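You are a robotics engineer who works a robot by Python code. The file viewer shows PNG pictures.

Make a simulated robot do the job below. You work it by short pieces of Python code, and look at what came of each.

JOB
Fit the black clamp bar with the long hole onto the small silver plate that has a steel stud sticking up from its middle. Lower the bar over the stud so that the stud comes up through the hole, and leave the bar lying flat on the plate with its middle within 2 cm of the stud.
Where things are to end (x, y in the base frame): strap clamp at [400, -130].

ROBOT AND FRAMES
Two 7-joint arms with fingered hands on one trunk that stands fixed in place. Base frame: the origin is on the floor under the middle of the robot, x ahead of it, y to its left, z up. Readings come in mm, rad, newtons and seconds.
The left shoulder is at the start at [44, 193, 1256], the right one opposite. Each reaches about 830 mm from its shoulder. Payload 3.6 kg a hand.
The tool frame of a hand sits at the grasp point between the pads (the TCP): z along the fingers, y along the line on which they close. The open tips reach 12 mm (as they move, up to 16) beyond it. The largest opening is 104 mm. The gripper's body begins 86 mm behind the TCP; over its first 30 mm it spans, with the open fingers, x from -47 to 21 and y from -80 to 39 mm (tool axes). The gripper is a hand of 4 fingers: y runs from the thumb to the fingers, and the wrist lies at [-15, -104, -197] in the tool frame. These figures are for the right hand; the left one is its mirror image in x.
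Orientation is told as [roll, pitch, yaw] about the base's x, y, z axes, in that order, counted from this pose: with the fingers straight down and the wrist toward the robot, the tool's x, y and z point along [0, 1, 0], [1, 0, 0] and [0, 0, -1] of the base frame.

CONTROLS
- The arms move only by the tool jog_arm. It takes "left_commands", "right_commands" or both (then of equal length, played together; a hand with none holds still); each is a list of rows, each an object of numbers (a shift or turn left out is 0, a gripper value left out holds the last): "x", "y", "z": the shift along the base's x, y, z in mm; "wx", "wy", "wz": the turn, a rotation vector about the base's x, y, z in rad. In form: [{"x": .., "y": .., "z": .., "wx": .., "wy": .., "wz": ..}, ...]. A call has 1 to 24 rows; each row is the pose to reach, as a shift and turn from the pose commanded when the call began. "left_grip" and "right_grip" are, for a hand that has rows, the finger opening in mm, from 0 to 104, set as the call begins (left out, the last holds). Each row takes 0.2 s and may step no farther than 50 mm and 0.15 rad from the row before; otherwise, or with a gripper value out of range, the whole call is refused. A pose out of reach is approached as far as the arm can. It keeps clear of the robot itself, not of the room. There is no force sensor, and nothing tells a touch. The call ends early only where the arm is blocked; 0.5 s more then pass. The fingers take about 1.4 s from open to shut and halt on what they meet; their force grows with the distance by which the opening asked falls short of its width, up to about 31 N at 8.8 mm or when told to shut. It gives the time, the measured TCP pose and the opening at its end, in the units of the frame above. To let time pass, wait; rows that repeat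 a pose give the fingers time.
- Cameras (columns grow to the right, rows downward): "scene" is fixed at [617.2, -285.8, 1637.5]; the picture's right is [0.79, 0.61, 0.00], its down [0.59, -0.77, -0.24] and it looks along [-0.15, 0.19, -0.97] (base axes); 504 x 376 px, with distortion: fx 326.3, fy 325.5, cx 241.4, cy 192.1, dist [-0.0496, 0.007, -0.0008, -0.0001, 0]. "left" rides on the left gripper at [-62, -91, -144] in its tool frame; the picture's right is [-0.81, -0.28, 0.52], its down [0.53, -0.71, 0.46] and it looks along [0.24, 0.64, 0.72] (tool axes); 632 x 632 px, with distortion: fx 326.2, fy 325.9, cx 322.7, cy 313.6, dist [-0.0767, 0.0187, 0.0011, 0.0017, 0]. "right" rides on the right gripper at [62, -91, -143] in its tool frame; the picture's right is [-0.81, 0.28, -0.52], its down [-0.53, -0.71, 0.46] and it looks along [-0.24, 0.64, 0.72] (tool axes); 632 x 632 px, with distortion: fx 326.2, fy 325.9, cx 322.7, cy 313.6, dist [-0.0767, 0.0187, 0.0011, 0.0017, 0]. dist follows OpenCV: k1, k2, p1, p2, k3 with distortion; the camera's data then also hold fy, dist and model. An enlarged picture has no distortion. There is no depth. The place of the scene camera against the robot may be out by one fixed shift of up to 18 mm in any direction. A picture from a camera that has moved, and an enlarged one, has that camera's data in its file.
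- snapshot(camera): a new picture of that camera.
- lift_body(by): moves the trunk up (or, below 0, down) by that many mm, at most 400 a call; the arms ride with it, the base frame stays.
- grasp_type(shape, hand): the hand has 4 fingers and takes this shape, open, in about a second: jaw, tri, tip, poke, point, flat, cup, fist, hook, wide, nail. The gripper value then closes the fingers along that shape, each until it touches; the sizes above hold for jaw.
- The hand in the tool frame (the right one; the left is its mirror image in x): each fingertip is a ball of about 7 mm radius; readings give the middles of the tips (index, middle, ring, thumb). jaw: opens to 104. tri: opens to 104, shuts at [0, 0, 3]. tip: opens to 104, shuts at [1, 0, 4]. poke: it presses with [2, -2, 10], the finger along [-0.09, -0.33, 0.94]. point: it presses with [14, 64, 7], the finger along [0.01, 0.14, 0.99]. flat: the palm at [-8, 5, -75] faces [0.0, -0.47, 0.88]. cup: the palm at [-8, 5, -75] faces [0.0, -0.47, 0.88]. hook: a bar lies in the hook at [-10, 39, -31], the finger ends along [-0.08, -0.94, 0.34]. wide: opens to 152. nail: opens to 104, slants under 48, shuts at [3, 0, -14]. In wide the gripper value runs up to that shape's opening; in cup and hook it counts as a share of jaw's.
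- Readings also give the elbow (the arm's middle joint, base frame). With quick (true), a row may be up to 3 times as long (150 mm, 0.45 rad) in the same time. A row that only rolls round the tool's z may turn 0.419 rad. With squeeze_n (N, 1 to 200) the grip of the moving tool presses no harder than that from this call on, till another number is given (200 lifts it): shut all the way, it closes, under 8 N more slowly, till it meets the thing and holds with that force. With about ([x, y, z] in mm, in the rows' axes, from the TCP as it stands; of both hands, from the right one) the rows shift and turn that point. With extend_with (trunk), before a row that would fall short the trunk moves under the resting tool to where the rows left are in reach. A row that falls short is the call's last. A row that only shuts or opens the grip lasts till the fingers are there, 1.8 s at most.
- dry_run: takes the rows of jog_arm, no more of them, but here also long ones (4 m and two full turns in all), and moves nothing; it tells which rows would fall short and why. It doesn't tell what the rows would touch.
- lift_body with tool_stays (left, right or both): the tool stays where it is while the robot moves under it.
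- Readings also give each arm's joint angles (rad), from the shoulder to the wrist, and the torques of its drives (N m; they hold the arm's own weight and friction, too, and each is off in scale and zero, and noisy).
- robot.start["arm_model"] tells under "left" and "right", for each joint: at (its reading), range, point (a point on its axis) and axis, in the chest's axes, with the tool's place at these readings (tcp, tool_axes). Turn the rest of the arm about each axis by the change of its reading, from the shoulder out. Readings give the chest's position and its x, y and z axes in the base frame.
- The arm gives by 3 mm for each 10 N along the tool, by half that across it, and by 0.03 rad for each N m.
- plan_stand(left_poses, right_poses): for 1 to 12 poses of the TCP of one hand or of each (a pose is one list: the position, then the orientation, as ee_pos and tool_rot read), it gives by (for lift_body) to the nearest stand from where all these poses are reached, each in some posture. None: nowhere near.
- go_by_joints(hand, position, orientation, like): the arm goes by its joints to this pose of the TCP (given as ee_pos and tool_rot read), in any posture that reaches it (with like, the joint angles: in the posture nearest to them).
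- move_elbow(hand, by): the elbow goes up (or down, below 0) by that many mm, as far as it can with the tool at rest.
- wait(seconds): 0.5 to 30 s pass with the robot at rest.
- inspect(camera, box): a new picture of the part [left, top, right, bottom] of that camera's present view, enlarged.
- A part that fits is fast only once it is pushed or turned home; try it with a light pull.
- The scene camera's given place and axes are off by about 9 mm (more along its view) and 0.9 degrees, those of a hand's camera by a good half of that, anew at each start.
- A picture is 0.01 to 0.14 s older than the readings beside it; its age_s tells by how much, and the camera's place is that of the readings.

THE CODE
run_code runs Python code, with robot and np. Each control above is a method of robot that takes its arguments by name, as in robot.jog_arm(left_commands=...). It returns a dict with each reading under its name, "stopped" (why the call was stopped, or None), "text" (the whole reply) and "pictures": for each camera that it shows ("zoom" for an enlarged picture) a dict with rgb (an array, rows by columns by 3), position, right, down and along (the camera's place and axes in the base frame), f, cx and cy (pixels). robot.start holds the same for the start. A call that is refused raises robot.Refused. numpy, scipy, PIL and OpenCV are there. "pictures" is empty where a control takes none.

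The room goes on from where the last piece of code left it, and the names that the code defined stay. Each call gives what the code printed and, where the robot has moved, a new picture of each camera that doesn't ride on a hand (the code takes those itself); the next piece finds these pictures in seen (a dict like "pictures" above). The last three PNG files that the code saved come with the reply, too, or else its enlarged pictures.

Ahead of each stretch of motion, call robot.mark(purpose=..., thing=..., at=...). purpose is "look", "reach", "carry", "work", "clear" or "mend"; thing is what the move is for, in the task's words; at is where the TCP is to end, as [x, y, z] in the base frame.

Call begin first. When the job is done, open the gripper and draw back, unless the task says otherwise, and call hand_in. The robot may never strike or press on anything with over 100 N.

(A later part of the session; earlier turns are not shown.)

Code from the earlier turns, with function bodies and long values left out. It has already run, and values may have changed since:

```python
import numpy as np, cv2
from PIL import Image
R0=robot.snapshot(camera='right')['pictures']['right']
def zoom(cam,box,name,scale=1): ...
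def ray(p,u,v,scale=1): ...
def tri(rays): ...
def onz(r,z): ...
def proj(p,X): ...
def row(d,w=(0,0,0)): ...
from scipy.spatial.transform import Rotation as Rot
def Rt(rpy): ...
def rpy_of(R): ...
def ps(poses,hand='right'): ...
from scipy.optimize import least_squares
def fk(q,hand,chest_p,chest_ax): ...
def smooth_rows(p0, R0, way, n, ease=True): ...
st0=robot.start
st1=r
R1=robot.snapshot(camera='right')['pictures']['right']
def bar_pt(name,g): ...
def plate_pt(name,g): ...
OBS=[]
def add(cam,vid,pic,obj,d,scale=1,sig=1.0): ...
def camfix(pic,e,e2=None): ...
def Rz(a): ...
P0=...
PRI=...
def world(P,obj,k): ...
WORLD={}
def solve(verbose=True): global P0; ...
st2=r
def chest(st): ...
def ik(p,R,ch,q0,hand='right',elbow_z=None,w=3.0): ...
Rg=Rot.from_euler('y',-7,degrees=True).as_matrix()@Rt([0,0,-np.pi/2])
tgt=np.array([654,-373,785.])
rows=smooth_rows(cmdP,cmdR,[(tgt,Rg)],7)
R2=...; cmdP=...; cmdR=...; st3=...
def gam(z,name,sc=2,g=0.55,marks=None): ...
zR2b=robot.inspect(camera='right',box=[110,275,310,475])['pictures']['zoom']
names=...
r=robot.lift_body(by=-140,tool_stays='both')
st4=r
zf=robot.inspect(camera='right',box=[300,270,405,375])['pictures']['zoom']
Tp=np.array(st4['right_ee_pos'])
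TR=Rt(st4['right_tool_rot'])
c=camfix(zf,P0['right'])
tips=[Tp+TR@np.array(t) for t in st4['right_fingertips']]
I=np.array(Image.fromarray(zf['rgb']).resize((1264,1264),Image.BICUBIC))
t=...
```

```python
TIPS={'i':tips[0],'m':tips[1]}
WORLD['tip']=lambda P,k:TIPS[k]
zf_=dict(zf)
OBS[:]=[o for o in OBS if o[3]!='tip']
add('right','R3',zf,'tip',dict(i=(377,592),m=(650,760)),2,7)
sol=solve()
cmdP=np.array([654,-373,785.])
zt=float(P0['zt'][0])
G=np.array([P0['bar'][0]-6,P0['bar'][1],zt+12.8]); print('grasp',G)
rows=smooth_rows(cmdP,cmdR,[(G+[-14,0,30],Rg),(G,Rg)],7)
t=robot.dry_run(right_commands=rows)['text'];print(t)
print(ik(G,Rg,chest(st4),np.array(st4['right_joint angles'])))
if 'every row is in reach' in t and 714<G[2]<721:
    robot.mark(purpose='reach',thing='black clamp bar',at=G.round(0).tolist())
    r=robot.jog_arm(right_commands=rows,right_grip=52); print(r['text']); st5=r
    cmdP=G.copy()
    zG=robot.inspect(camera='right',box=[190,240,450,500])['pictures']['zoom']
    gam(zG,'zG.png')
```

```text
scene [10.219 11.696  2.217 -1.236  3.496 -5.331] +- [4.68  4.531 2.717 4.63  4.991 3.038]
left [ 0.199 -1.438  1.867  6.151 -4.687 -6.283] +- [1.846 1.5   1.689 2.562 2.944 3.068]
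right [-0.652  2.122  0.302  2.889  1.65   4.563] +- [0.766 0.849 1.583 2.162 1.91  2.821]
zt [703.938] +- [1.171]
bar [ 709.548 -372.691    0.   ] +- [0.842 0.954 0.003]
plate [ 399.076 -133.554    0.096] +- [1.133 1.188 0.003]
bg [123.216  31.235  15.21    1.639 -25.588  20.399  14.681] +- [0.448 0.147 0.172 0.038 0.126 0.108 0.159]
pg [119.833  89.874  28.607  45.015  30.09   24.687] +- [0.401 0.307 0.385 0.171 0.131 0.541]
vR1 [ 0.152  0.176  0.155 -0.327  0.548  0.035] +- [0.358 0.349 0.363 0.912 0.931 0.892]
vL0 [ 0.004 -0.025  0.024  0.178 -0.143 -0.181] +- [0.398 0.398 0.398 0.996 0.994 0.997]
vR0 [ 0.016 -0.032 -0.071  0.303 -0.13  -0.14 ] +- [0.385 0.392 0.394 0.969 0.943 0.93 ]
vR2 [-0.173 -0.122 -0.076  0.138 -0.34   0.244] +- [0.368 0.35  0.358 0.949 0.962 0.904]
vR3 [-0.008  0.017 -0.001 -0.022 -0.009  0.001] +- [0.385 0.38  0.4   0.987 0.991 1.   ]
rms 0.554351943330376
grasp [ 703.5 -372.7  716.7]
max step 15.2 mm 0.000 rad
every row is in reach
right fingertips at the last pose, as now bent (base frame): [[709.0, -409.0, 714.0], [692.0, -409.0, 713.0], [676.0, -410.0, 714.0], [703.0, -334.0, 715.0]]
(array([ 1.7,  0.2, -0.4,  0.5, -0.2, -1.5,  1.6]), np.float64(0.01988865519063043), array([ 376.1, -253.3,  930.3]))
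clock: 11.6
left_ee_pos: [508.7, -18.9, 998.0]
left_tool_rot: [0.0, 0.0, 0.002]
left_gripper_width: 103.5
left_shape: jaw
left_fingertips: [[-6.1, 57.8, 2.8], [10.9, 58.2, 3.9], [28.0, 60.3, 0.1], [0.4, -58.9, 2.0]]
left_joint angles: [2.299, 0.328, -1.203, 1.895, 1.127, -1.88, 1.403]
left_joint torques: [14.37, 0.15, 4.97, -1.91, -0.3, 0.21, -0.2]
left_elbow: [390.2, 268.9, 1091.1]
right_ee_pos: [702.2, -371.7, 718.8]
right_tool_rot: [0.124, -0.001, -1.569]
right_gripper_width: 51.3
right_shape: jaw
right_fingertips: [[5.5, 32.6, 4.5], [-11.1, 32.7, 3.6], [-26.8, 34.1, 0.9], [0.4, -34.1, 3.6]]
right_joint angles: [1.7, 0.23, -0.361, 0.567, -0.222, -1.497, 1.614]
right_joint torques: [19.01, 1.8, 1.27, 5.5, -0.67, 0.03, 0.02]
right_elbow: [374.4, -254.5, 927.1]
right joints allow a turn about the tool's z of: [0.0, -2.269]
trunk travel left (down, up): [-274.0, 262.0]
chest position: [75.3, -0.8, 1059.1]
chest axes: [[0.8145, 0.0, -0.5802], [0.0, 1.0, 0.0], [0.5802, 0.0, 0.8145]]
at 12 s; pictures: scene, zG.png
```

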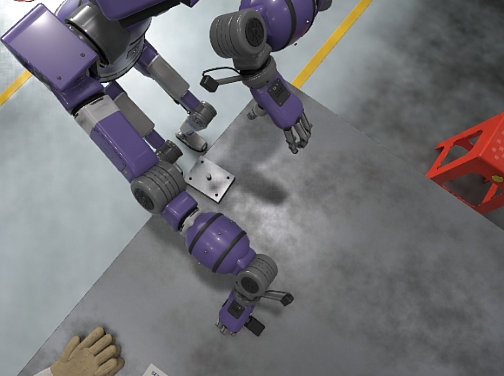

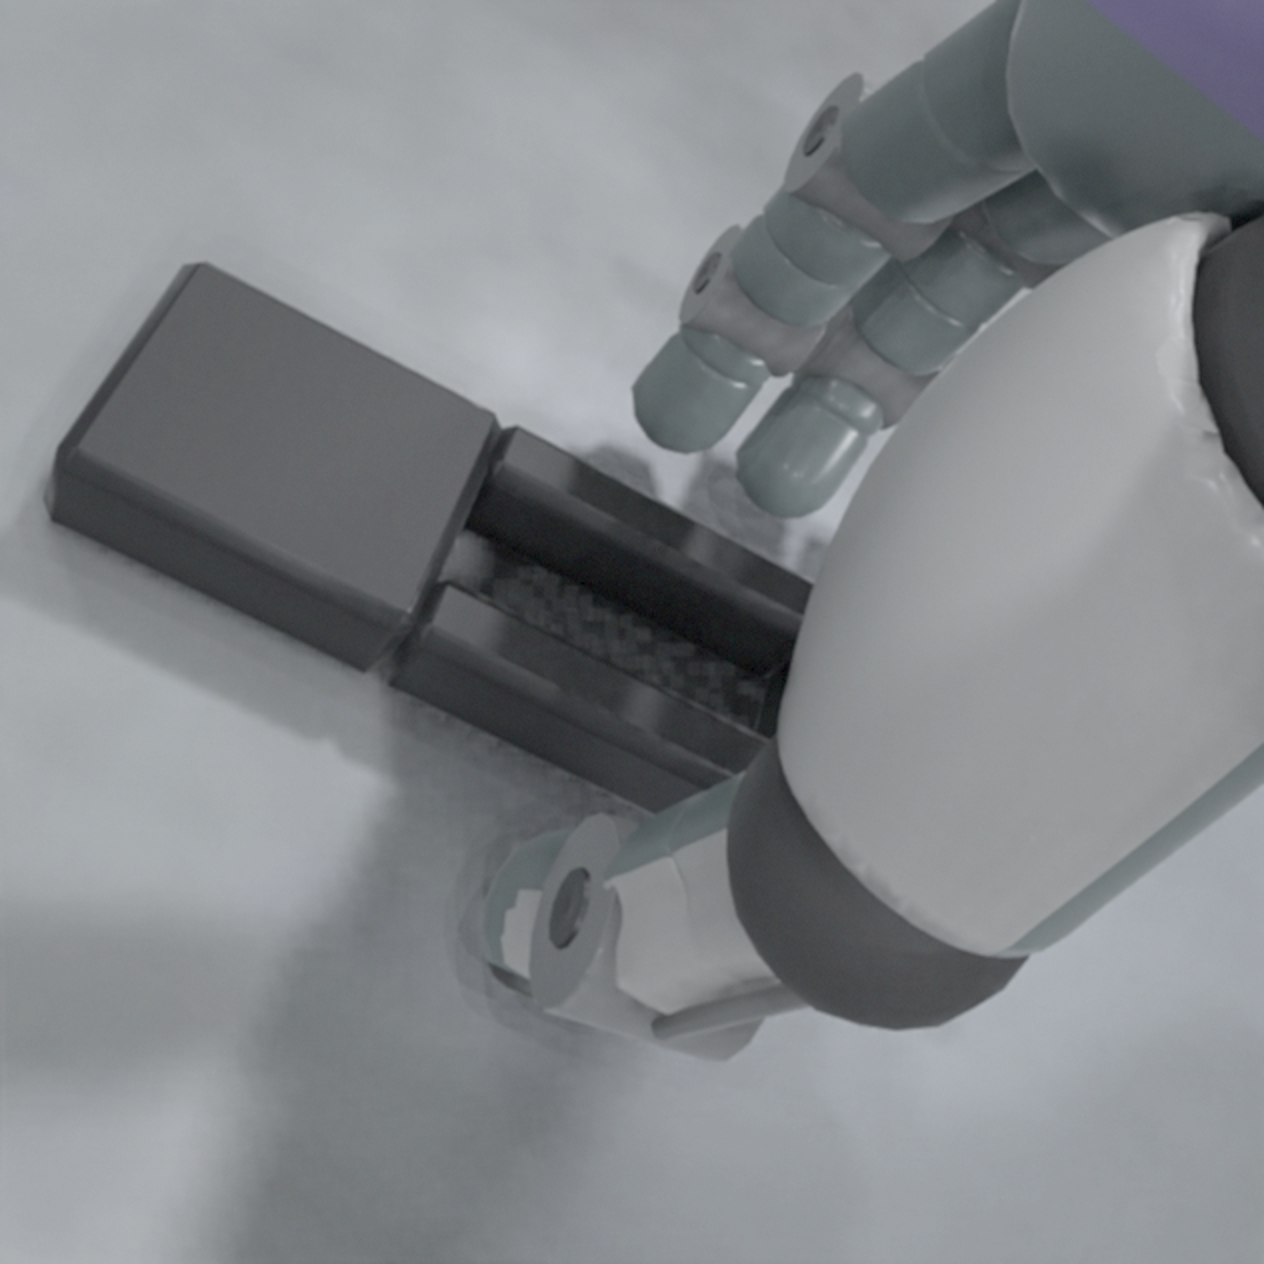

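```python
c=camfix(zG,P0['right'])
print({k:tuple(np.round(2*proj(c,world(P0,'bar',k))+.5).astype(int).tolist()) for k in names})
add('right','R4',zG,'bar',dict(FR=(199,265),FL=(78,447),fR=(490,416),fL=(405,610),gR=(516,430),gr=(503,463),gl=(446,586),gL=(430,623),FLb=(54,521),fLb=(365,672),gLb=(391,685)),2,1.2)
for k in list(PRI):
    if k.startswith('v') and k!='vR3': PRI[k]=np.array([.6,.6,.6,1.5,1.5,1.5])
P0['vR4']=np.zeros(6);PRI['vR4']=np.array([.6,.6,.6,1.5,1.5,1.5])
sol=solve()
for nm,st,pic in (('0',st0,R0),('1',st1,R1),('3',st3,R2),('4',st4,zf),('5',st5,zG)):
    p,R,_=fk(np.array(st['right_joint angles']),'right',*chest(st))
    Tp=np.array(st['right_ee_pos']);TR=Rt(st['right_tool_rot'])
    print(nm,'fk',p,'read',Tp,'cam in tool(read)',TR.T@(pic['position']-Tp),'cam in tool(fk)',R.T@(pic['position']-p))
print([Tp+TR@np.array(t) for t in st5['right_fingertips']])
```

```text
{'FR': (193, 266), 'FL': (66, 449), 'fR': (486, 420), 'fL': (397, 613), 'gR': (511, 432), 'gr': (497, 464), 'mR': (818, 593), 'mr': (810, 627), 'gl': (441, 589), 'gL': (424, 627), 'ml': (777, 758), 'mL': (767, 798), 'nR': (841, 605), 'nL': (793, 811), 'NR': (1061, 721), 'NL': (1037, 932), 'FLb': (42, 520), 'fLb': (356, 673), 'gLb': (382, 686), 'mLb': (710, 846), 'nLb': (734, 858), 'NLb': (968, 973), 'grb': (454, 527), 'mrb': (754, 680)}
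scene [10.293 11.862  1.64  -0.902  3.598 -4.392] +- [4.699 4.541 2.617 4.666 4.999 3.019]
left [-0.223 -1.487  1.671  6.384 -4.118 -5.392] +- [1.886 1.532 1.752 2.739 3.056 3.177]
right [-0.795  2.071 -0.182  2.662  2.275  5.688] +- [0.778 0.865 1.603 2.394 2.128 2.766]
zt [704.1] +- [1.231]
bar [ 709.434 -372.812   -0.001] +- [0.783 0.981 0.003]
plate [ 399.069 -133.283    0.095] +- [1.14  1.202 0.003]
bg [123.215  31.237  15.247   1.638 -25.576  20.436  14.696] +- [0.414 0.139 0.164 0.036 0.12  0.098 0.153]
pg [119.905  89.925  28.619  45.042  30.107  24.684] +- [0.381 0.295 0.385 0.164 0.128 0.541]
vR1 [ 0.28   0.226  0.346 -0.311  1.041 -0.036] +- [0.507 0.488 0.517 1.292 1.366 1.231]
vL0 [-0.009 -0.058  0.048  0.414 -0.288 -0.363] +- [0.593 0.593 0.594 1.489 1.475 1.484]
vR0 [-0.    -0.005 -0.093  0.341 -0.406 -0.396] +- [0.557 0.574 0.577 1.372 1.344 1.311]
vR2 [ 0.029 -0.174  0.188  0.291 -0.03   0.11 ] +- [0.433 0.43  0.467 1.348 1.337 1.232]
vR3 [-0.01   0.008 -0.    -0.01  -0.012  0.001] +- [0.387 0.382 0.4   0.989 0.991 1.   ]
vR4 [-0.323  0.015 -0.463 -0.104 -0.361  0.712] +- [0.495 0.454 0.548 1.426 1.45  1.463]
rms 0.5603215065435285
0 fk [ 287.2 -351.5  954.8] read [ 288.  -351.8  955.8] cam in tool(read) [  61.9  -89.9 -141.7] cam in tool(fk) [  61.5  -89.3 -142.6]
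1 fk [ 598.8 -367.7  899. ] read [ 599.4 -368.9  899.5] cam in tool(read) [  62.7  -92.8 -144.1] cam in tool(fk) [  63.4  -91.6 -144.6]
3 fk [ 653.4 -372.2  785. ] read [ 652.7 -372.7  785.1] cam in tool(read) [  63.6  -91.9 -143.6] cam in tool(fk) [  63.   -91.4 -143.8]
4 fk [ 653.9 -373.   787.2] read [ 654.2 -373.2  786.7] cam in tool(read) [  62.   -91.6 -142.8] cam in tool(fk) [  62.5  -91.3 -142.2]
5 fk [ 702.4 -373.2  717.6] read [ 702.2 -371.7  718.8] cam in tool(read) [  62.5  -90.3 -142.3] cam in tool(fk) [  62.3  -91.9 -143.7]
[array([ 708.3, -404.3,  715. ]), array([ 691.7, -404.4,  713.9]), array([ 675.8, -405.9,  714.6]), array([ 703. , -337.6,  715.2])]
at 12 s; pictures: none, as the robot has not moved
```

```python
robot.mark(purpose='reach',thing='black clamp bar',at=G.round(0).tolist())
r=robot.jog_arm(right_commands=[row([0,0,-0.5])],right_grip=0); print(r['text']); st6=r
cmdP=cmdP+[0,0,-0.5]
zH=robot.inspect(camera='right',box=[190,240,450,500])['pictures']['zoom']
gam(zH,'zH.png')
```

```text
clock: 13.5
left_ee_pos: [508.7, -19.0, 997.9]
left_tool_rot: [0.0, 0.0, 0.002]
left_gripper_width: 103.5
left_shape: jaw
left_fingertips: [[-6.1, 57.8, 2.8], [10.9, 58.2, 3.9], [28.0, 60.3, 0.1], [0.4, -58.9, 2.0]]
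left_joint angles: [2.299, 0.328, -1.203, 1.895, 1.127, -1.88, 1.403]
left_joint torques: [14.71, 0.0, 4.82, -1.78, -0.32, 0.17, -0.18]
left_elbow: [390.2, 268.9, 1091.1]
right_ee_pos: [702.4, -373.4, 717.3]
right_tool_rot: [0.124, -0.001, -1.571]
right_gripper_width: 22.4
right_shape: jaw
right_fingertips: [[6.7, 21.1, 4.5], [-9.9, 20.5, 4.2], [-27.3, 19.4, 0.1], [1.8, -20.7, 3.9]]
right_joint angles: [1.705, 0.227, -0.363, 0.555, -0.223, -1.491, 1.618]
right_joint torques: [19.57, 1.38, 1.15, 5.67, -0.63, 0.25, 0.08]
right_elbow: [376.3, -253.1, 929.4]
right joints allow a turn about the tool's z of: [0.0, -2.269]
trunk travel left (down, up): [-274.0, 262.0]
chest position: [75.3, -0.8, 1059.1]
chest axes: [[0.8145, 0.0, -0.5802], [0.0, 1.0, 0.0], [0.5802, 0.0, 0.8145]]
at 13 s; pictures: scene, zH.png
```

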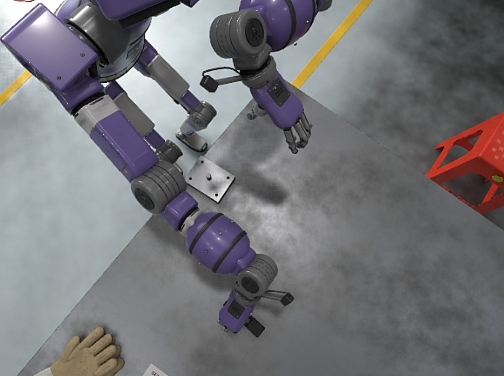

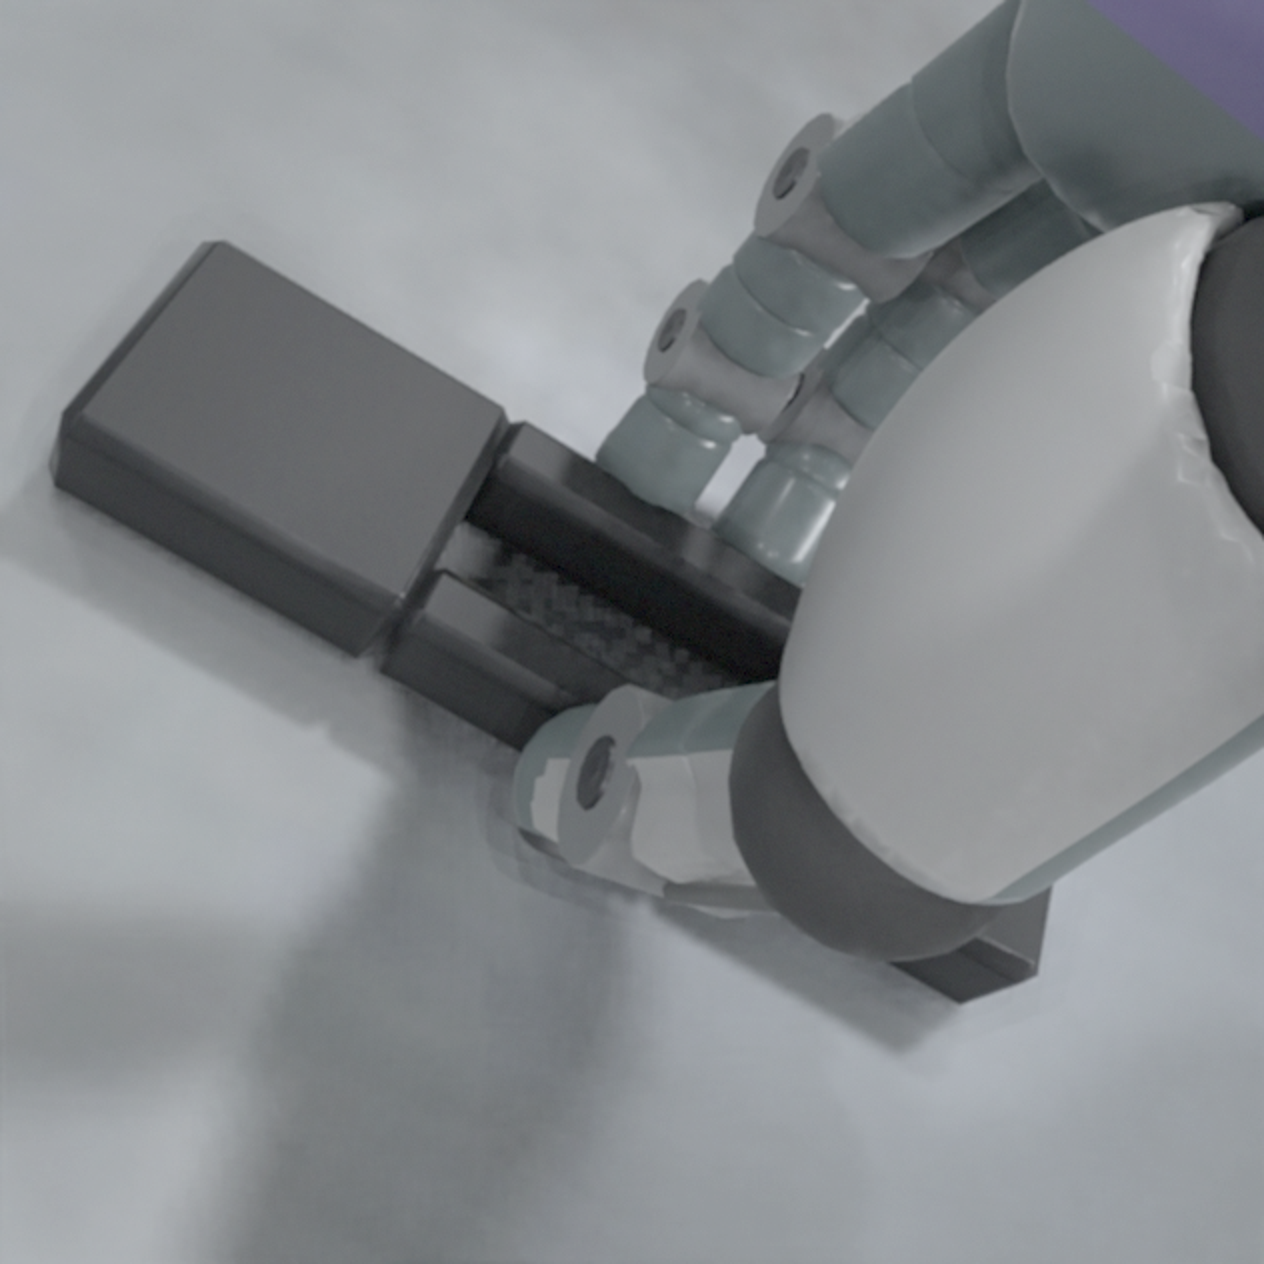

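```python
S=np.r_[P0['plate'][:2],P0['zt'][0]+P0['pg'][2]]; print('plate top centre',S,'stud top',S[2]+P0['pg'][5])
def longrows(psi,zhov=800,last=True):
    H=np.array([S[0],S[1],zhov])
    W=[(cmdP+[-3,0,30],0),(cmdP+(H-cmdP)*[.3,.15,1],0.35*psi),(cmdP+(H-cmdP)*[.7,.55,1],0.75*psi),(H,psi),(np.array([S[0],S[1],S[2]+13]),psi)]
    return [row(p-cmdP,(0,0,a)) for p,a in W]
for deg in (60,75,90,105,120,135,150,165,178):
    t=robot.dry_run(right_commands=longrows(np.radians(deg)))['text']
    print(deg,t.split('\n')[0])
```

```text
plate top centre [ 399.1 -133.3  732.7] stud top 757.4032290253506
60 right hand would fall short: row 4, 5 (row 4: joint 4, 6 at its end (1 is at the shoulder); short by 48.0 mm and 0.087 rad; the last pose is in reach with the trunk moved by 50.0 mm; with extend_with the robot looks for a place from which the rows are in reach)
75 right hand would fall short: row 4, 5 (row 4: joint 4, 6 at its end (1 is at the shoulder); short by 60.0 mm and 0.14 rad; the last pose is in reach with the trunk moved by 50.0 mm; with extend_with the robot looks for a place from which the rows are in reach)
90 right hand would fall short: row 4, 5 (row 4: joint 4 at its end (1 is at the shoulder); short by 60.0 mm and 0.175 rad; the last pose is in reach with the trunk moved by 50.0 mm; with extend_with the robot looks for a place from which the rows are in reach)
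105 right hand would fall short: row 4, 5 (row 4: joint 4 at its end (1 is at the shoulder); short by 41.0 mm and 0.14 rad; the last pose is in reach with the trunk moved by 50.0 mm; with extend_with the robot looks for a place from which the rows are in reach)
120 every row is in reach
135 every row is in reach
150 every row is in reach
165 every row is in reach
178 every row is in reach
at 13 s; pictures: scene
```

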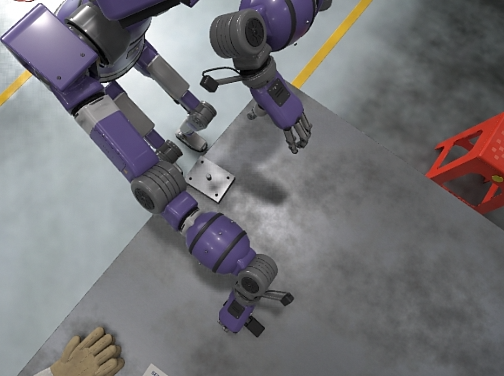

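```python
G0=cmdP.copy()
W=[(G0+[0,0,14],Rg),(G0+[-8,2,40],Rz(0.12)@Rg),(G0+[-35,10,68],Rz(0.5)@Rg)]
rows=smooth_rows(cmdP,cmdR,W,8)
t=robot.dry_run(right_commands=rows)['text'];print(t)
if 'every row is in reach' in t:
    robot.mark(purpose='carry',thing='black clamp bar',at=[399,-133,746])
    r=robot.jog_arm(right_commands=rows); print(r['text']); st7=r
    cmdP,cmdR=W[-1]
    zI=robot.inspect(camera='right',box=[190,240,450,500])['pictures']['zoom']
    gam(zI,'zI.png')
```

```text
max step 16.5 mm 0.092 rad
every row is in reach
right fingertips at the last pose, as now bent (base frame): [[684.0, -377.0, 782.0], [669.0, -384.0, 780.0], [653.0, -392.0, 782.0], [660.0, -344.0, 782.0]]
clock: 15.6
left_ee_pos: [509.1, -19.1, 997.7]
left_tool_rot: [0.0, 0.0, 0.002]
left_gripper_width: 103.5
left_shape: jaw
left_fingertips: [[-6.1, 57.8, 2.8], [10.9, 58.2, 3.9], [28.0, 60.3, 0.1], [0.4, -58.9, 2.0]]
left_joint angles: [2.3, 0.328, -1.201, 1.894, 1.127, -1.88, 1.401]
left_joint torques: [14.68, -0.35, 4.83, -1.74, -0.32, 0.17, -0.2]
left_elbow: [391.4, 267.7, 1091.2]
right_ee_pos: [666.2, -361.8, 784.4]
right_tool_rot: [0.121, 0.001, -1.07]
right_gripper_width: 0.0
right_shape: jaw
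right_fingertips: [[8.1, 2.3, 3.2], [-7.7, 2.7, 2.4], [-27.2, 4.0, -0.3], [1.1, 8.2, -0.7]]
right_joint angles: [1.435, 0.464, -0.318, 1.344, 0.037, -1.677, 1.134]
right_joint torques: [16.15, 3.99, 3.6, 5.15, -0.53, 0.45, 0.01]
right_elbow: [314.6, -324.6, 874.6]
right joints allow a turn about the tool's z of: [0.873, -2.094]
trunk travel left (down, up): [-274.0, 262.0]
chest position: [73.8, 0.1, 1057.1]
chest axes: [[0.8141, 0.0, -0.5808], [0.0, 1.0, 0.0], [0.5808, 0.0, 0.8141]]
at 16 s; pictures: scene, zI.png
```

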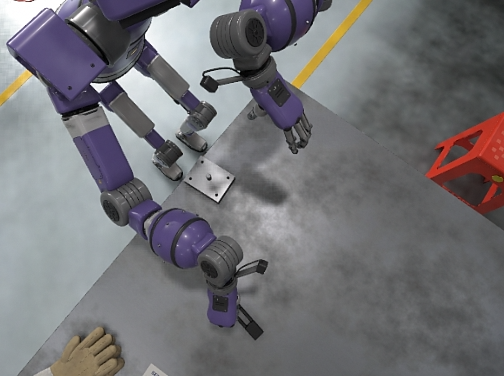

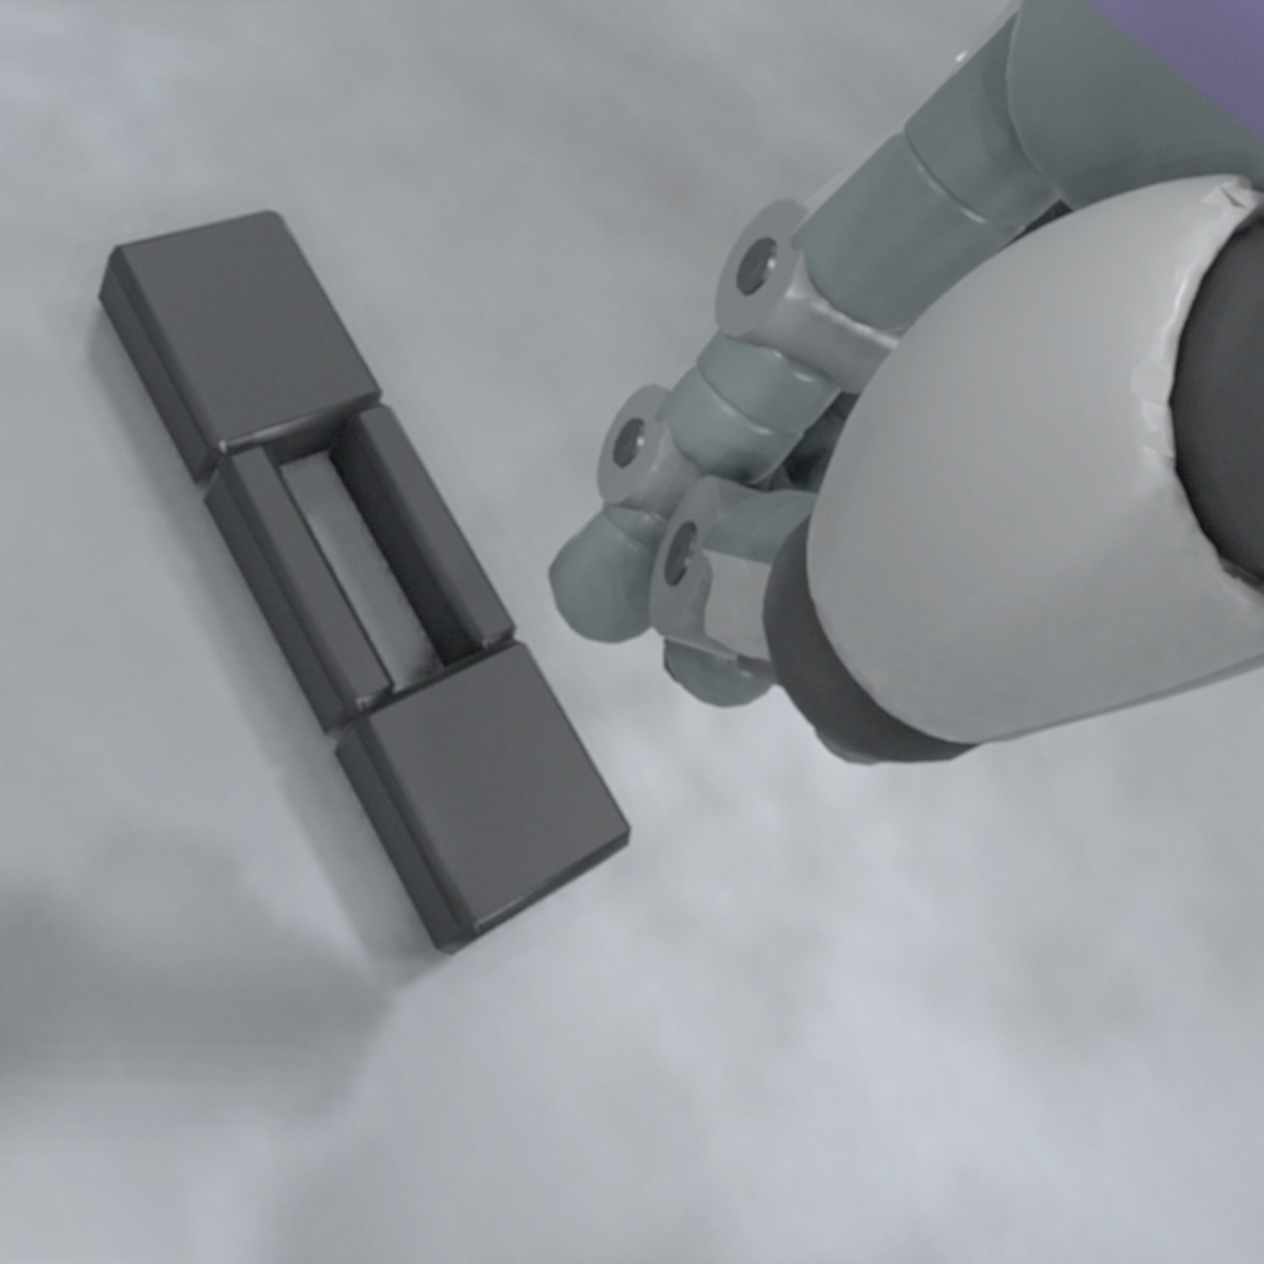

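```python
def fitbar(pic,cam,d,scale,x0,planar=True,verbose=True):
    c=camfix(pic,P0[cam]); ks=list(d); uv=np.array([[(d[k][0]+.5)/scale-.5,(d[k][1]+.5)/scale-.5] for k in ks])
    M=np.array([bar_pt(k,P0['bg']) for k in ks])
    def pose(x):
        if planar: return np.r_[x[:2],P0['zt']],Rz(x[2])
        return x[:3],Rot.from_euler('xyz',x[3:]).as_matrix()
    def f(x):
        p,R=pose(x); return np.concatenate([proj(c,p+R@m)-u for m,u in zip(M,uv)])
    s_=least_squares(f,x0,loss='soft_l1')
    if verbose:
        with np.printoptions(precision=3): print('bar',s_.x,'rms',np.sqrt((s_.fun**2).mean()))
    return s_.x
dI=dict(FR=(270,213),FL=(123,248),fR=(373,390),fL=(224,441),gR=(385,407),gr=(361,415),mR=(508,627),mr=(483,638),gl=(261,448),gL=(233,456),ml=(386,684),mL=(360,698),nR=(520,645),nL=(369,716),NR=(626,828),NL=(478,922),FLb=(100,297),fLb=(197,480),gLb=(206,500),mLb=(327,733),nLb=(336,752),NLb=(438,947))
b1=fitbar(zI,'right',dI,2,[710,-373,-0.2]); fitbar(zI,'right',dI,2,[710,-373,704,0,0,-0.2],False)
dH=dict(FR=(217,243),FL=(85,412),fR=(497,409),fL=(399,597),gR=(521,425),gr=(505,455),gl=(441,573),gL=(424,607),FLb=(56,485),fLb=(355,657),gLb=(382,671),NL=(1031,961),NLb=(961,1002))
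fitbar(zH,'right',dH,2,[710,-373,0]); fitbar(zH,'right',dH,2,[710,-373,704,0,0,0],False)
def tool_from_cam(pic,st):
    TR=Rt(st['right_tool_rot']); return np.array(pic['position'])-TR@np.array([62.4,-91.2,-143.1]),TR
def intool(pic,st,u,v,xt,scale=2):
    Tp,TR=tool_from_cam(pic,st); o,d=ray(camfix(pic,P0['right']),u,v,scale); o=TR.T@(o-Tp); d=TR.T@d
    return o+d*(xt-o[0])/d[0]
print('TCP at closing',tool_from_cam(zH,st6)[0])
for nm,pic,st,th,ix in (('open52',zG,st5,(570,908),(708,273)),('held',zH,st6,(595,772),(672,329)),('shut',zI,st7,(681,554),(628,443))):
    ft=st['right_fingertips']
    print(nm,'thumb tip',ft[3],'hinge',intool(pic,st,*th,ft[3][0]+8.5),'| index tip',ft[0],'hinge',intool(pic,st,*ix,ft[0][0]+8.5))
```

```text
bar [ 711.759 -374.122   -0.168] rms 0.8315312638808381
bar [ 712.077 -374.67   702.821    0.006   -0.005   -0.165] rms 0.7198279459487616
bar [ 711.629 -371.77    -0.07 ] rms 0.9442411338325943
bar [ 711.614 -371.729  703.812    0.015    0.002   -0.071] rms 0.8477254360635186
TCP at closing [ 704.2 -372.3  717. ]
open52 thumb tip [0.4, -34.1, 3.6] hinge [  8.9 -42.2 -18.8] | index tip [5.5, 32.6, 4.5] hinge [ 14.   41.8 -11. ]
held thumb tip [1.8, -20.7, 3.9] hinge [ 10.3 -29.2 -17.4] | index tip [6.7, 21.1, 4.5] hinge [15.2 32.5 -8.2]
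shut thumb tip [1.1, 8.2, -0.7] hinge [  9.6  -4.7 -20.3] | index tip [8.1, 2.3, 3.2] hinge [ 16.6   9.9 -12.9]
at 16 s; pictures: none, as the robot has not moved
```

```python
robot.mark(purpose='mend',thing='black clamp bar',at=[711,-374,715])
r=robot.grasp_type(shape='tri',hand='right'); print(r['text']); st8=r
lean=Rot.from_euler('y',-5,degrees=True).as_matrix()@Rt([0,0,-np.pi/2])
Rg2=Rz(b1[2])@lean
G2=np.array([711,-374,715.5])
def rel(p,R): return row(np.array(p)-cmdP,Rot.from_matrix(R@cmdR.T).as_rotvec())
print(robot.dry_run(right_commands=[rel(G2,Rg2)])['text'])
print(ps([[*G2,*rpy_of(Rg2)]]))
for dx in (10,20,30): print(dx,robot.dry_run(right_commands=[rel(G2+[dx,0,0],Rg2)])['text'].split('\n')[0])
p=robot.snapshot(camera='right')['pictures']['right'];Image.fromarray(p['rgb']).resize((1264,1264),Image.BICUBIC).save('r.png')
```

```text
clock: 16.5
left_ee_pos: [509.1, -19.1, 997.6]
left_tool_rot: [0.0, 0.0, 0.002]
left_gripper_width: 103.5
left_shape: jaw
left_fingertips: [[-6.1, 57.8, 2.8], [10.9, 58.2, 3.9], [28.0, 60.3, 0.1], [0.4, -58.9, 2.0]]
left_joint angles: [2.3, 0.326, -1.201, 1.894, 1.127, -1.88, 1.401]
left_joint torques: [14.76, 0.01, 4.89, -1.73, -0.3, 0.18, -0.18]
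left_elbow: [391.4, 267.7, 1091.2]
right_ee_pos: [666.6, -361.8, 784.9]
right_tool_rot: [0.12, -0.001, -1.072]
right_gripper_width: 98.2
right_shape: tri
right_fingertips: [[9.1, 50.8, 5.1], [-8.7, 52.9, 5.7], [-24.9, -9.8, -52.5], [0.2, -52.5, 4.5]]
right_joint angles: [1.436, 0.463, -0.318, 1.342, 0.037, -1.677, 1.134]
right_joint torques: [16.19, 3.36, 3.34, 4.94, -0.59, 0.37, 0.04]
right_elbow: [314.6, -324.6, 874.6]
trunk travel left (down, up): [-274.0, 262.0]
chest position: [73.8, 0.1, 1057.1]
chest axes: [[0.8141, 0.0, -0.5807], [0.0, 1.0, 0.0], [0.5807, 0.0, 0.8141]]
right hand would fall short: row 1 (row 1: the arm is stretched; short by 13.0 mm and 0.105 rad; the last pose is in reach with the trunk moved by -50.0 mm; with extend_with the robot looks for a place from which the rows are in reach)
right fingertips at the last pose, as now bent (base frame): [[710.0, -426.0, 712.0], [693.0, -424.0, 710.0], [683.0, -359.0, 766.0], [719.0, -322.0, 712.0]]
by: -200.0
10 right hand would fall short: row 1 (row 1: the arm is stretched; short by 19.0 mm and 0.14 rad; the last pose is in reach with the trunk moved by -100.0 mm; with extend_with the robot looks for a place from which the rows are in reach)
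20 right hand would fall short: row 1 (row 1: the arm is stretched; short by 26.0 mm and 0.192 rad; the last pose is in reach with the trunk moved by -150.0 mm; with extend_with the robot looks for a place from which the rows are in reach)
30 right hand would fall short: row 1 (row 1: the arm is stretched; short by 33.0 mm and 0.227 rad; the last pose is in reach with the trunk moved by -150.0 mm; with extend_with the robot looks for a place from which the rows are in reach)
at 16 s; pictures: scene, r.png
```

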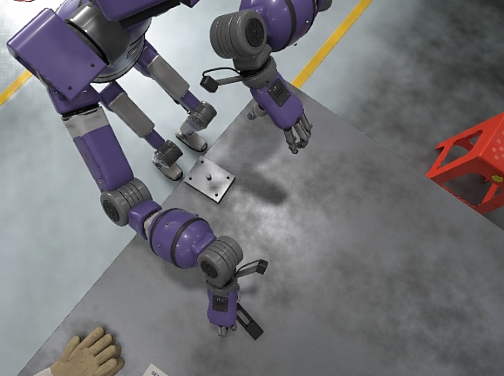

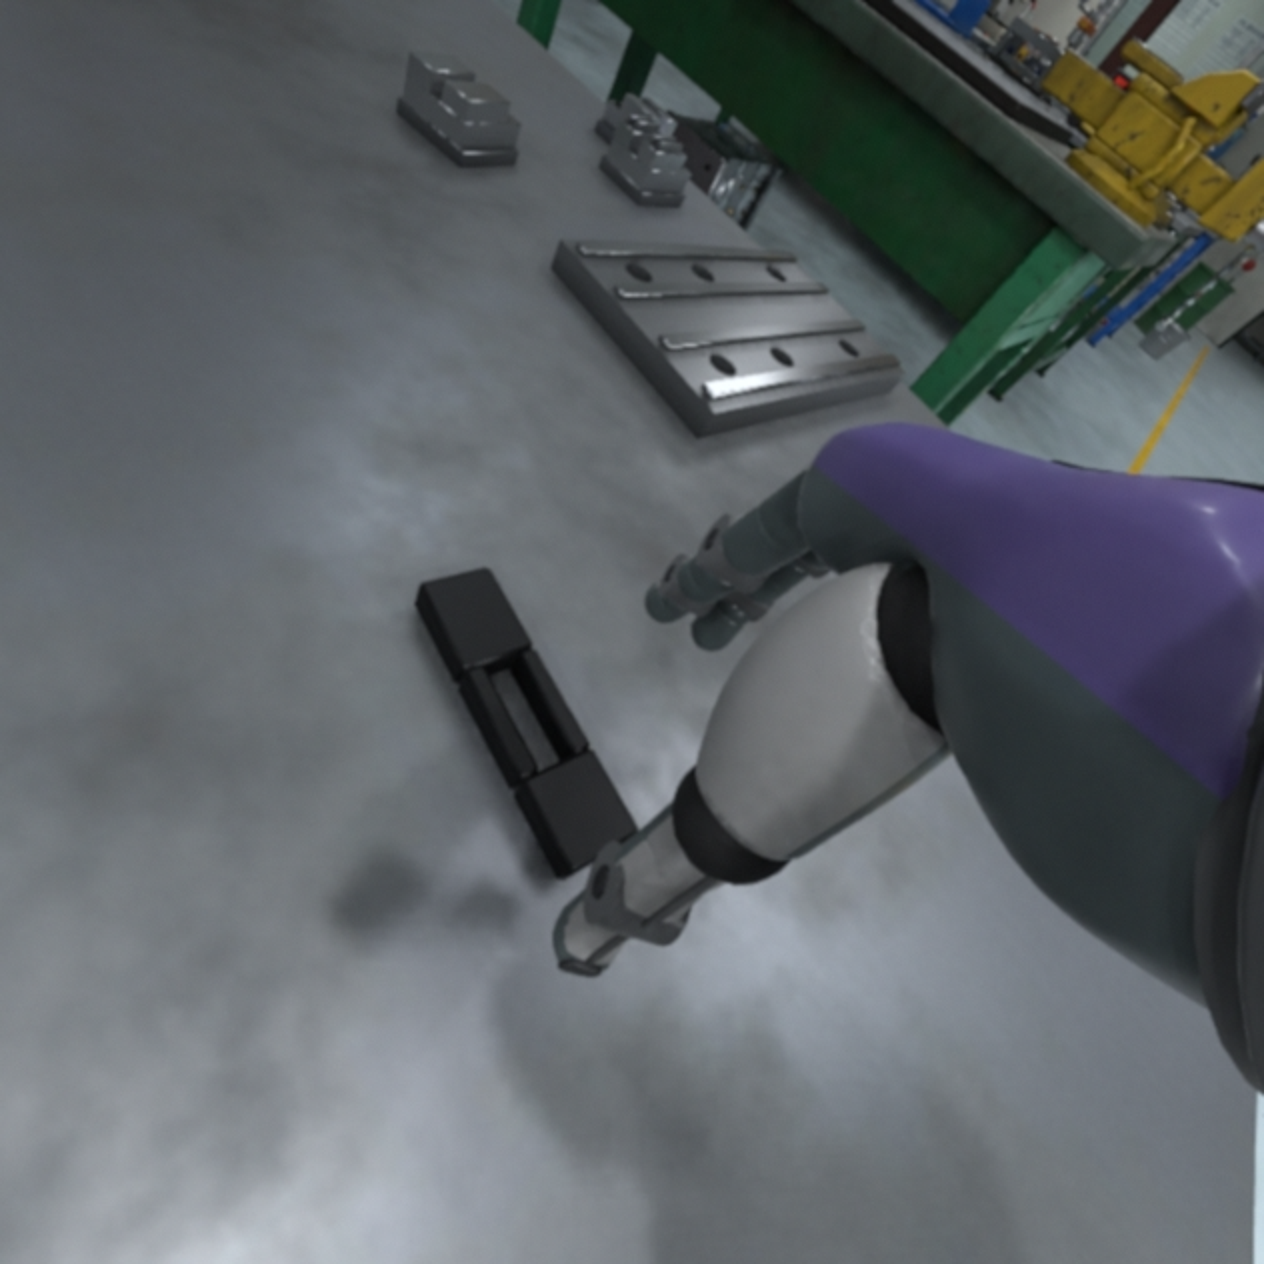

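```python
lean=Rot.from_euler('y',-4,degrees=True).as_matrix()@Rt([0,0,-np.pi/2])
Rg2=Rz(b1[2])@lean
tgt=np.array([704,-373,762.]);Rm=Rz(np.radians(7))@lean
print(ik(tgt,Rm,chest(st8),np.array(st8['right_joint angles'])))
rows=smooth_rows(cmdP,cmdR,[(tgt,Rm)],5)
t=robot.dry_run(right_commands=rows)['text'];print(t)
if 'every row is in reach' in t:
    robot.mark(purpose='mend',thing='black clamp bar',at=[711,-374,715])
    r=robot.jog_arm(right_commands=rows,right_grip=52); cmdP,cmdR=tgt,Rm
    print(r['stopped'],r['right_ee_pos'],r['right_joint angles'])
    r=robot.lift_body(by=-90,tool_stays='right'); print(r['text']); st9=r
    zJ=robot.inspect(camera='right',box=[170,250,430,510])['pictures']['zoom']
    c=camfix(zJ,P0['right'])
    gam(zJ,'zJ.png',marks=[proj(c,np.r_[b1[:2],P0['zt']]+Rz(b1[2])@bar_pt(k,P0['bg'])) for k in names])
```

```text
(array([ 1.7,  0.3, -0.4,  0.7, -0.1, -1.6,  1.4]), np.float64(0.014334494585487353), array([ 374.1, -267.1,  936. ]))
max step 10.9 mm 0.096 rad
every row is in reach
right fingertips at the last pose, as now bent (base frame): [[718.0, -423.0, 758.0], [701.0, -426.0, 756.0], [673.0, -366.0, 813.0], [697.0, -321.0, 759.0]]
None [702.1, -372.4, 763.7] [1.719, 0.274, -0.37, 0.709, -0.169, -1.604, 1.426]
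clock: 19.9
left_ee_pos: [509.0, -18.0, 907.4]
left_tool_rot: [0.0, -0.002, 0.002]
left_gripper_width: 104.0
left_shape: jaw
left_fingertips: [[-6.1, 57.8, 2.8], [10.9, 58.2, 3.9], [28.0, 60.3, 0.1], [0.4, -58.9, 2.0]]
left_joint angles: [2.3, 0.288, -1.093, 1.965, 1.08, -2.009, 1.419]
left_joint torques: [13.83, 0.36, 4.25, -1.55, -0.38, 0.26, -0.24]
left_elbow: [415.8, 256.7, 979.3]
right_ee_pos: [701.9, -373.2, 763.1]
right_tool_rot: [0.07, 0.005, -1.451]
right_gripper_width: 50.9
right_shape: tri
right_fingertips: [[9.2, 32.9, 3.8], [-9.4, 33.2, 3.9], [-24.6, -6.5, -55.0], [-0.2, -33.8, 2.4]]
right_joint angles: [1.829, 0.34, -0.356, 1.0, -0.15, -1.878, 1.316]
right_joint torques: [17.81, 1.33, 1.95, 4.7, -0.65, 0.28, 0.08]
right_elbow: [393.8, -289.3, 854.5]
trunk travel left (down, up): [-184.0, 352.0]
chest position: [97.2, -0.6, 968.1]
chest axes: [[0.7633, 0.0, -0.6461], [0.0, 1.0, -0.0001], [0.6461, 0.0, 0.7633]]
at 20 s; pictures: scene, zJ.png
```

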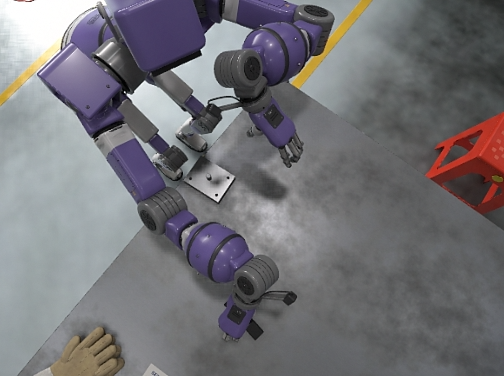

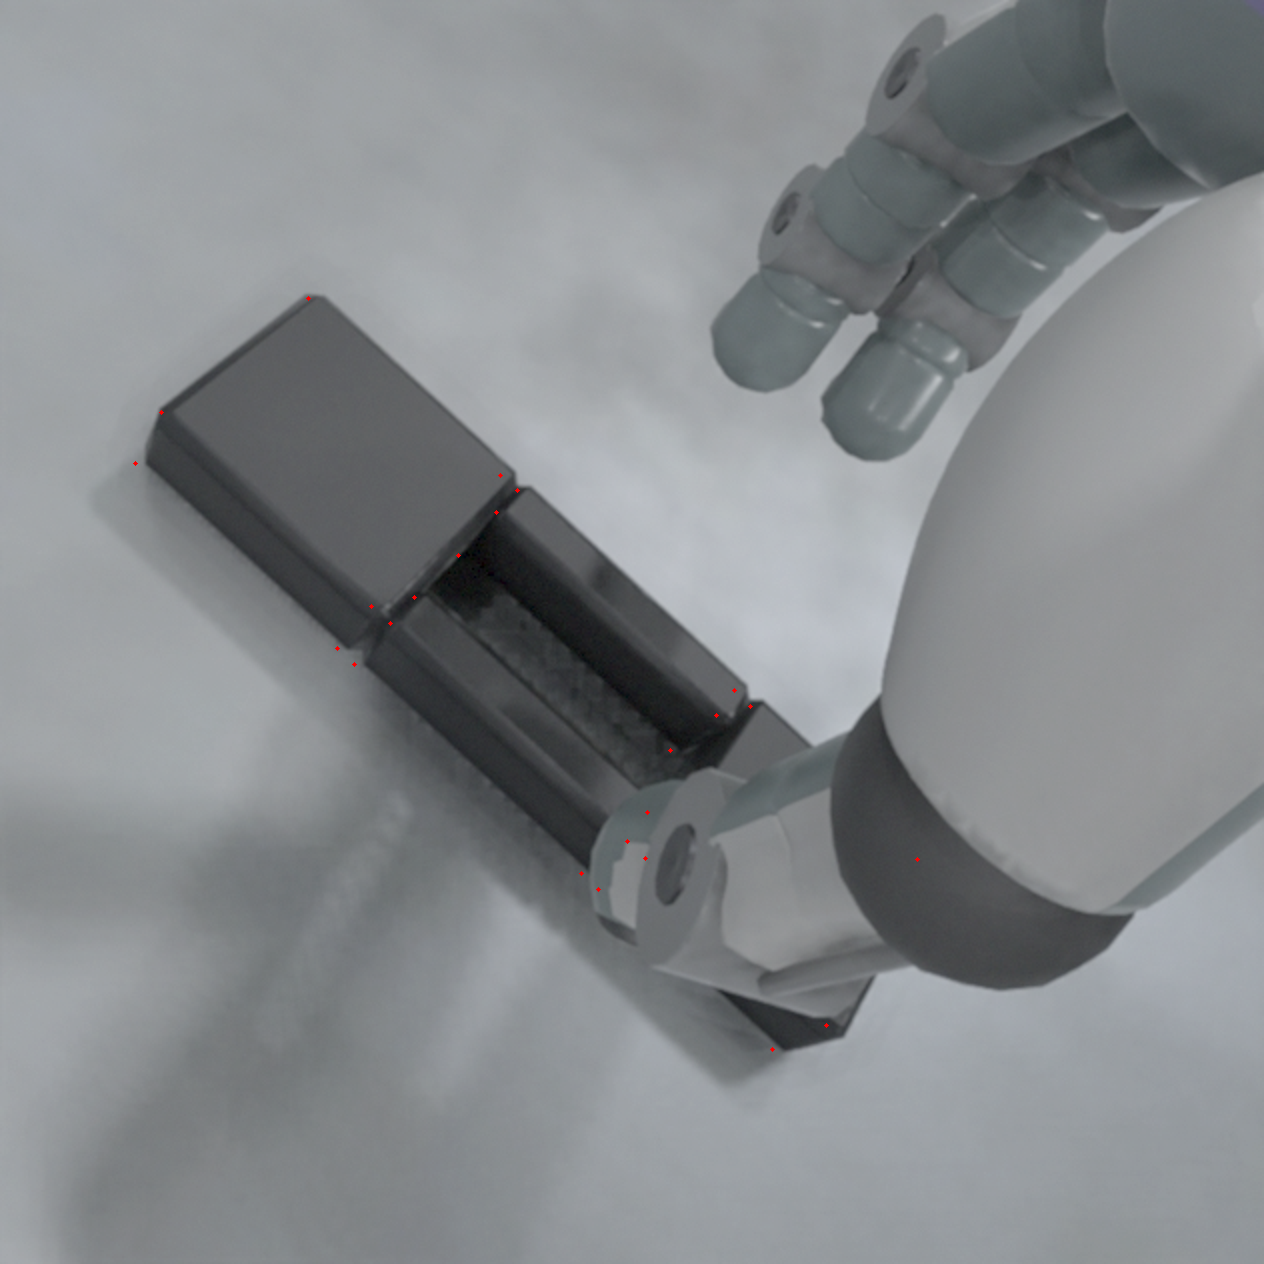

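```python
G2=np.array([711.6,-374.5,714.8])
rows=smooth_rows(cmdP,cmdR,[(G2+[-2,0,22],Rz(b1[2]+0.06)@lean),(G2,Rg2)],6)
t=robot.dry_run(right_commands=rows)['text'];print(t)
if 'every row is in reach' in t:
    robot.mark(purpose='mend',thing='black clamp bar',at=G2.round(0).tolist())
    r=robot.jog_arm(right_commands=rows); cmdP,cmdR=G2.copy(),Rg2; st10=r
    print(r['stopped'],r['right_ee_pos'],r['right_tool_rot'],r['right_joint angles'],r['right_joint torques'],r['right_fingertips'])
    zK=robot.inspect(camera='right',box=[190,240,450,500])['pictures']['zoom']
    print('TCP by camera',tool_from_cam(zK,r)[0],'fk',fk(np.array(r['right_joint angles']),'right',*chest(r))[0])
    c=camfix(zK,P0['right'])
    gam(zK,'zK.png',marks=[proj(c,np.r_[b1[:2],P0['zt']]+Rz(b1[2])@bar_pt(k,P0['bg'])) for k in names])
```

```text
max step 13.1 mm 0.061 rad
every row is in reach
right fingertips at the last pose, as now bent (base frame): [[714.0, -408.0, 712.0], [696.0, -405.0, 711.0], [683.0, -362.0, 769.0], [716.0, -340.0, 713.0]]
None [709.9, -373.9, 716.1] [0.069, 0.002, -1.738] [1.948, 0.223, -0.347, 0.555, -0.25, -1.759, 1.618] [18.87, 1.04, 0.78, 5.52, -0.7, -0.06, 0.01] [[9.2, 32.9, 3.8], [-9.4, 33.2, 3.9], [-24.6, -6.5, -55.0], [-0.2, -33.8, 2.4]]
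TCP by camera [ 710.8 -374.4  716.6] fk [ 710.9 -375.   716.1]
at 22 s; pictures: scene, zK.png
```

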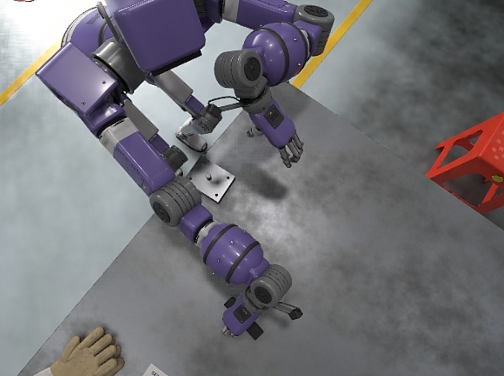

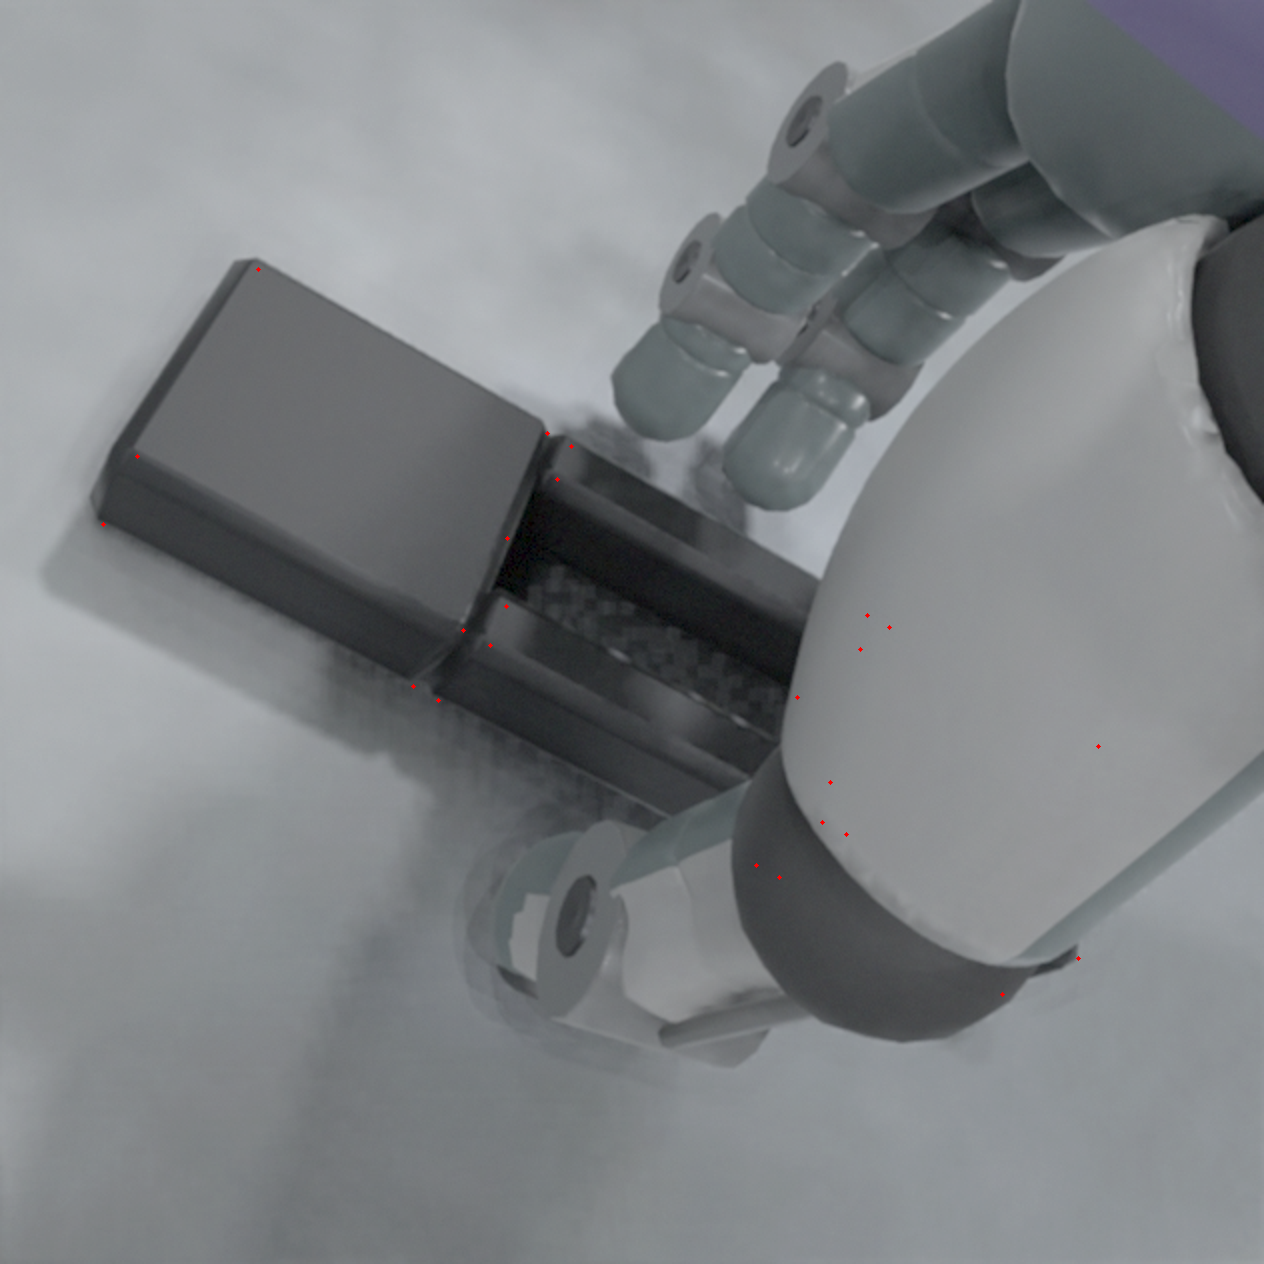

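```python
robot.mark(purpose='mend',thing='black clamp bar',at=G2.round(0).tolist())
r=robot.jog_arm(right_commands=[row([0,0,-1.0])],right_grip=0,squeeze_n=12); st11=r; cmdP=cmdP+[0,0,-1.0]
def brief(r): print(r['clock'],r['stopped'],r['right_ee_pos'],r['right_tool_rot'],'w',r['right_gripper_width'],r['right_fingertips'],'\n q',r['right_joint angles'],'tq',r['right_joint torques'])
brief(r)
zL=robot.inspect(camera='right',box=[190,240,450,500])['pictures']['zoom']
gam(zL,'zL.png')
print('TCP by camera',tool_from_cam(zL,r)[0])
```

```text
22.2 None [710.6, -374.3, 714.7] [0.069, 0.002, -1.737] w 40.4 [[9.3, 25.9, 3.9], [-8.6, 27.3, 3.6], [-24.6, -6.5, -55.0], [0.0, -28.3, 2.8]] 
 q [1.946, 0.222, -0.347, 0.553, -0.25, -1.758, 1.618] tq [19.04, 0.52, 0.86, 5.32, -0.73, 0.02, 0.05]
TCP by camera [ 710.1 -374.8  714.6]
at 22 s; pictures: scene, zL.png
```

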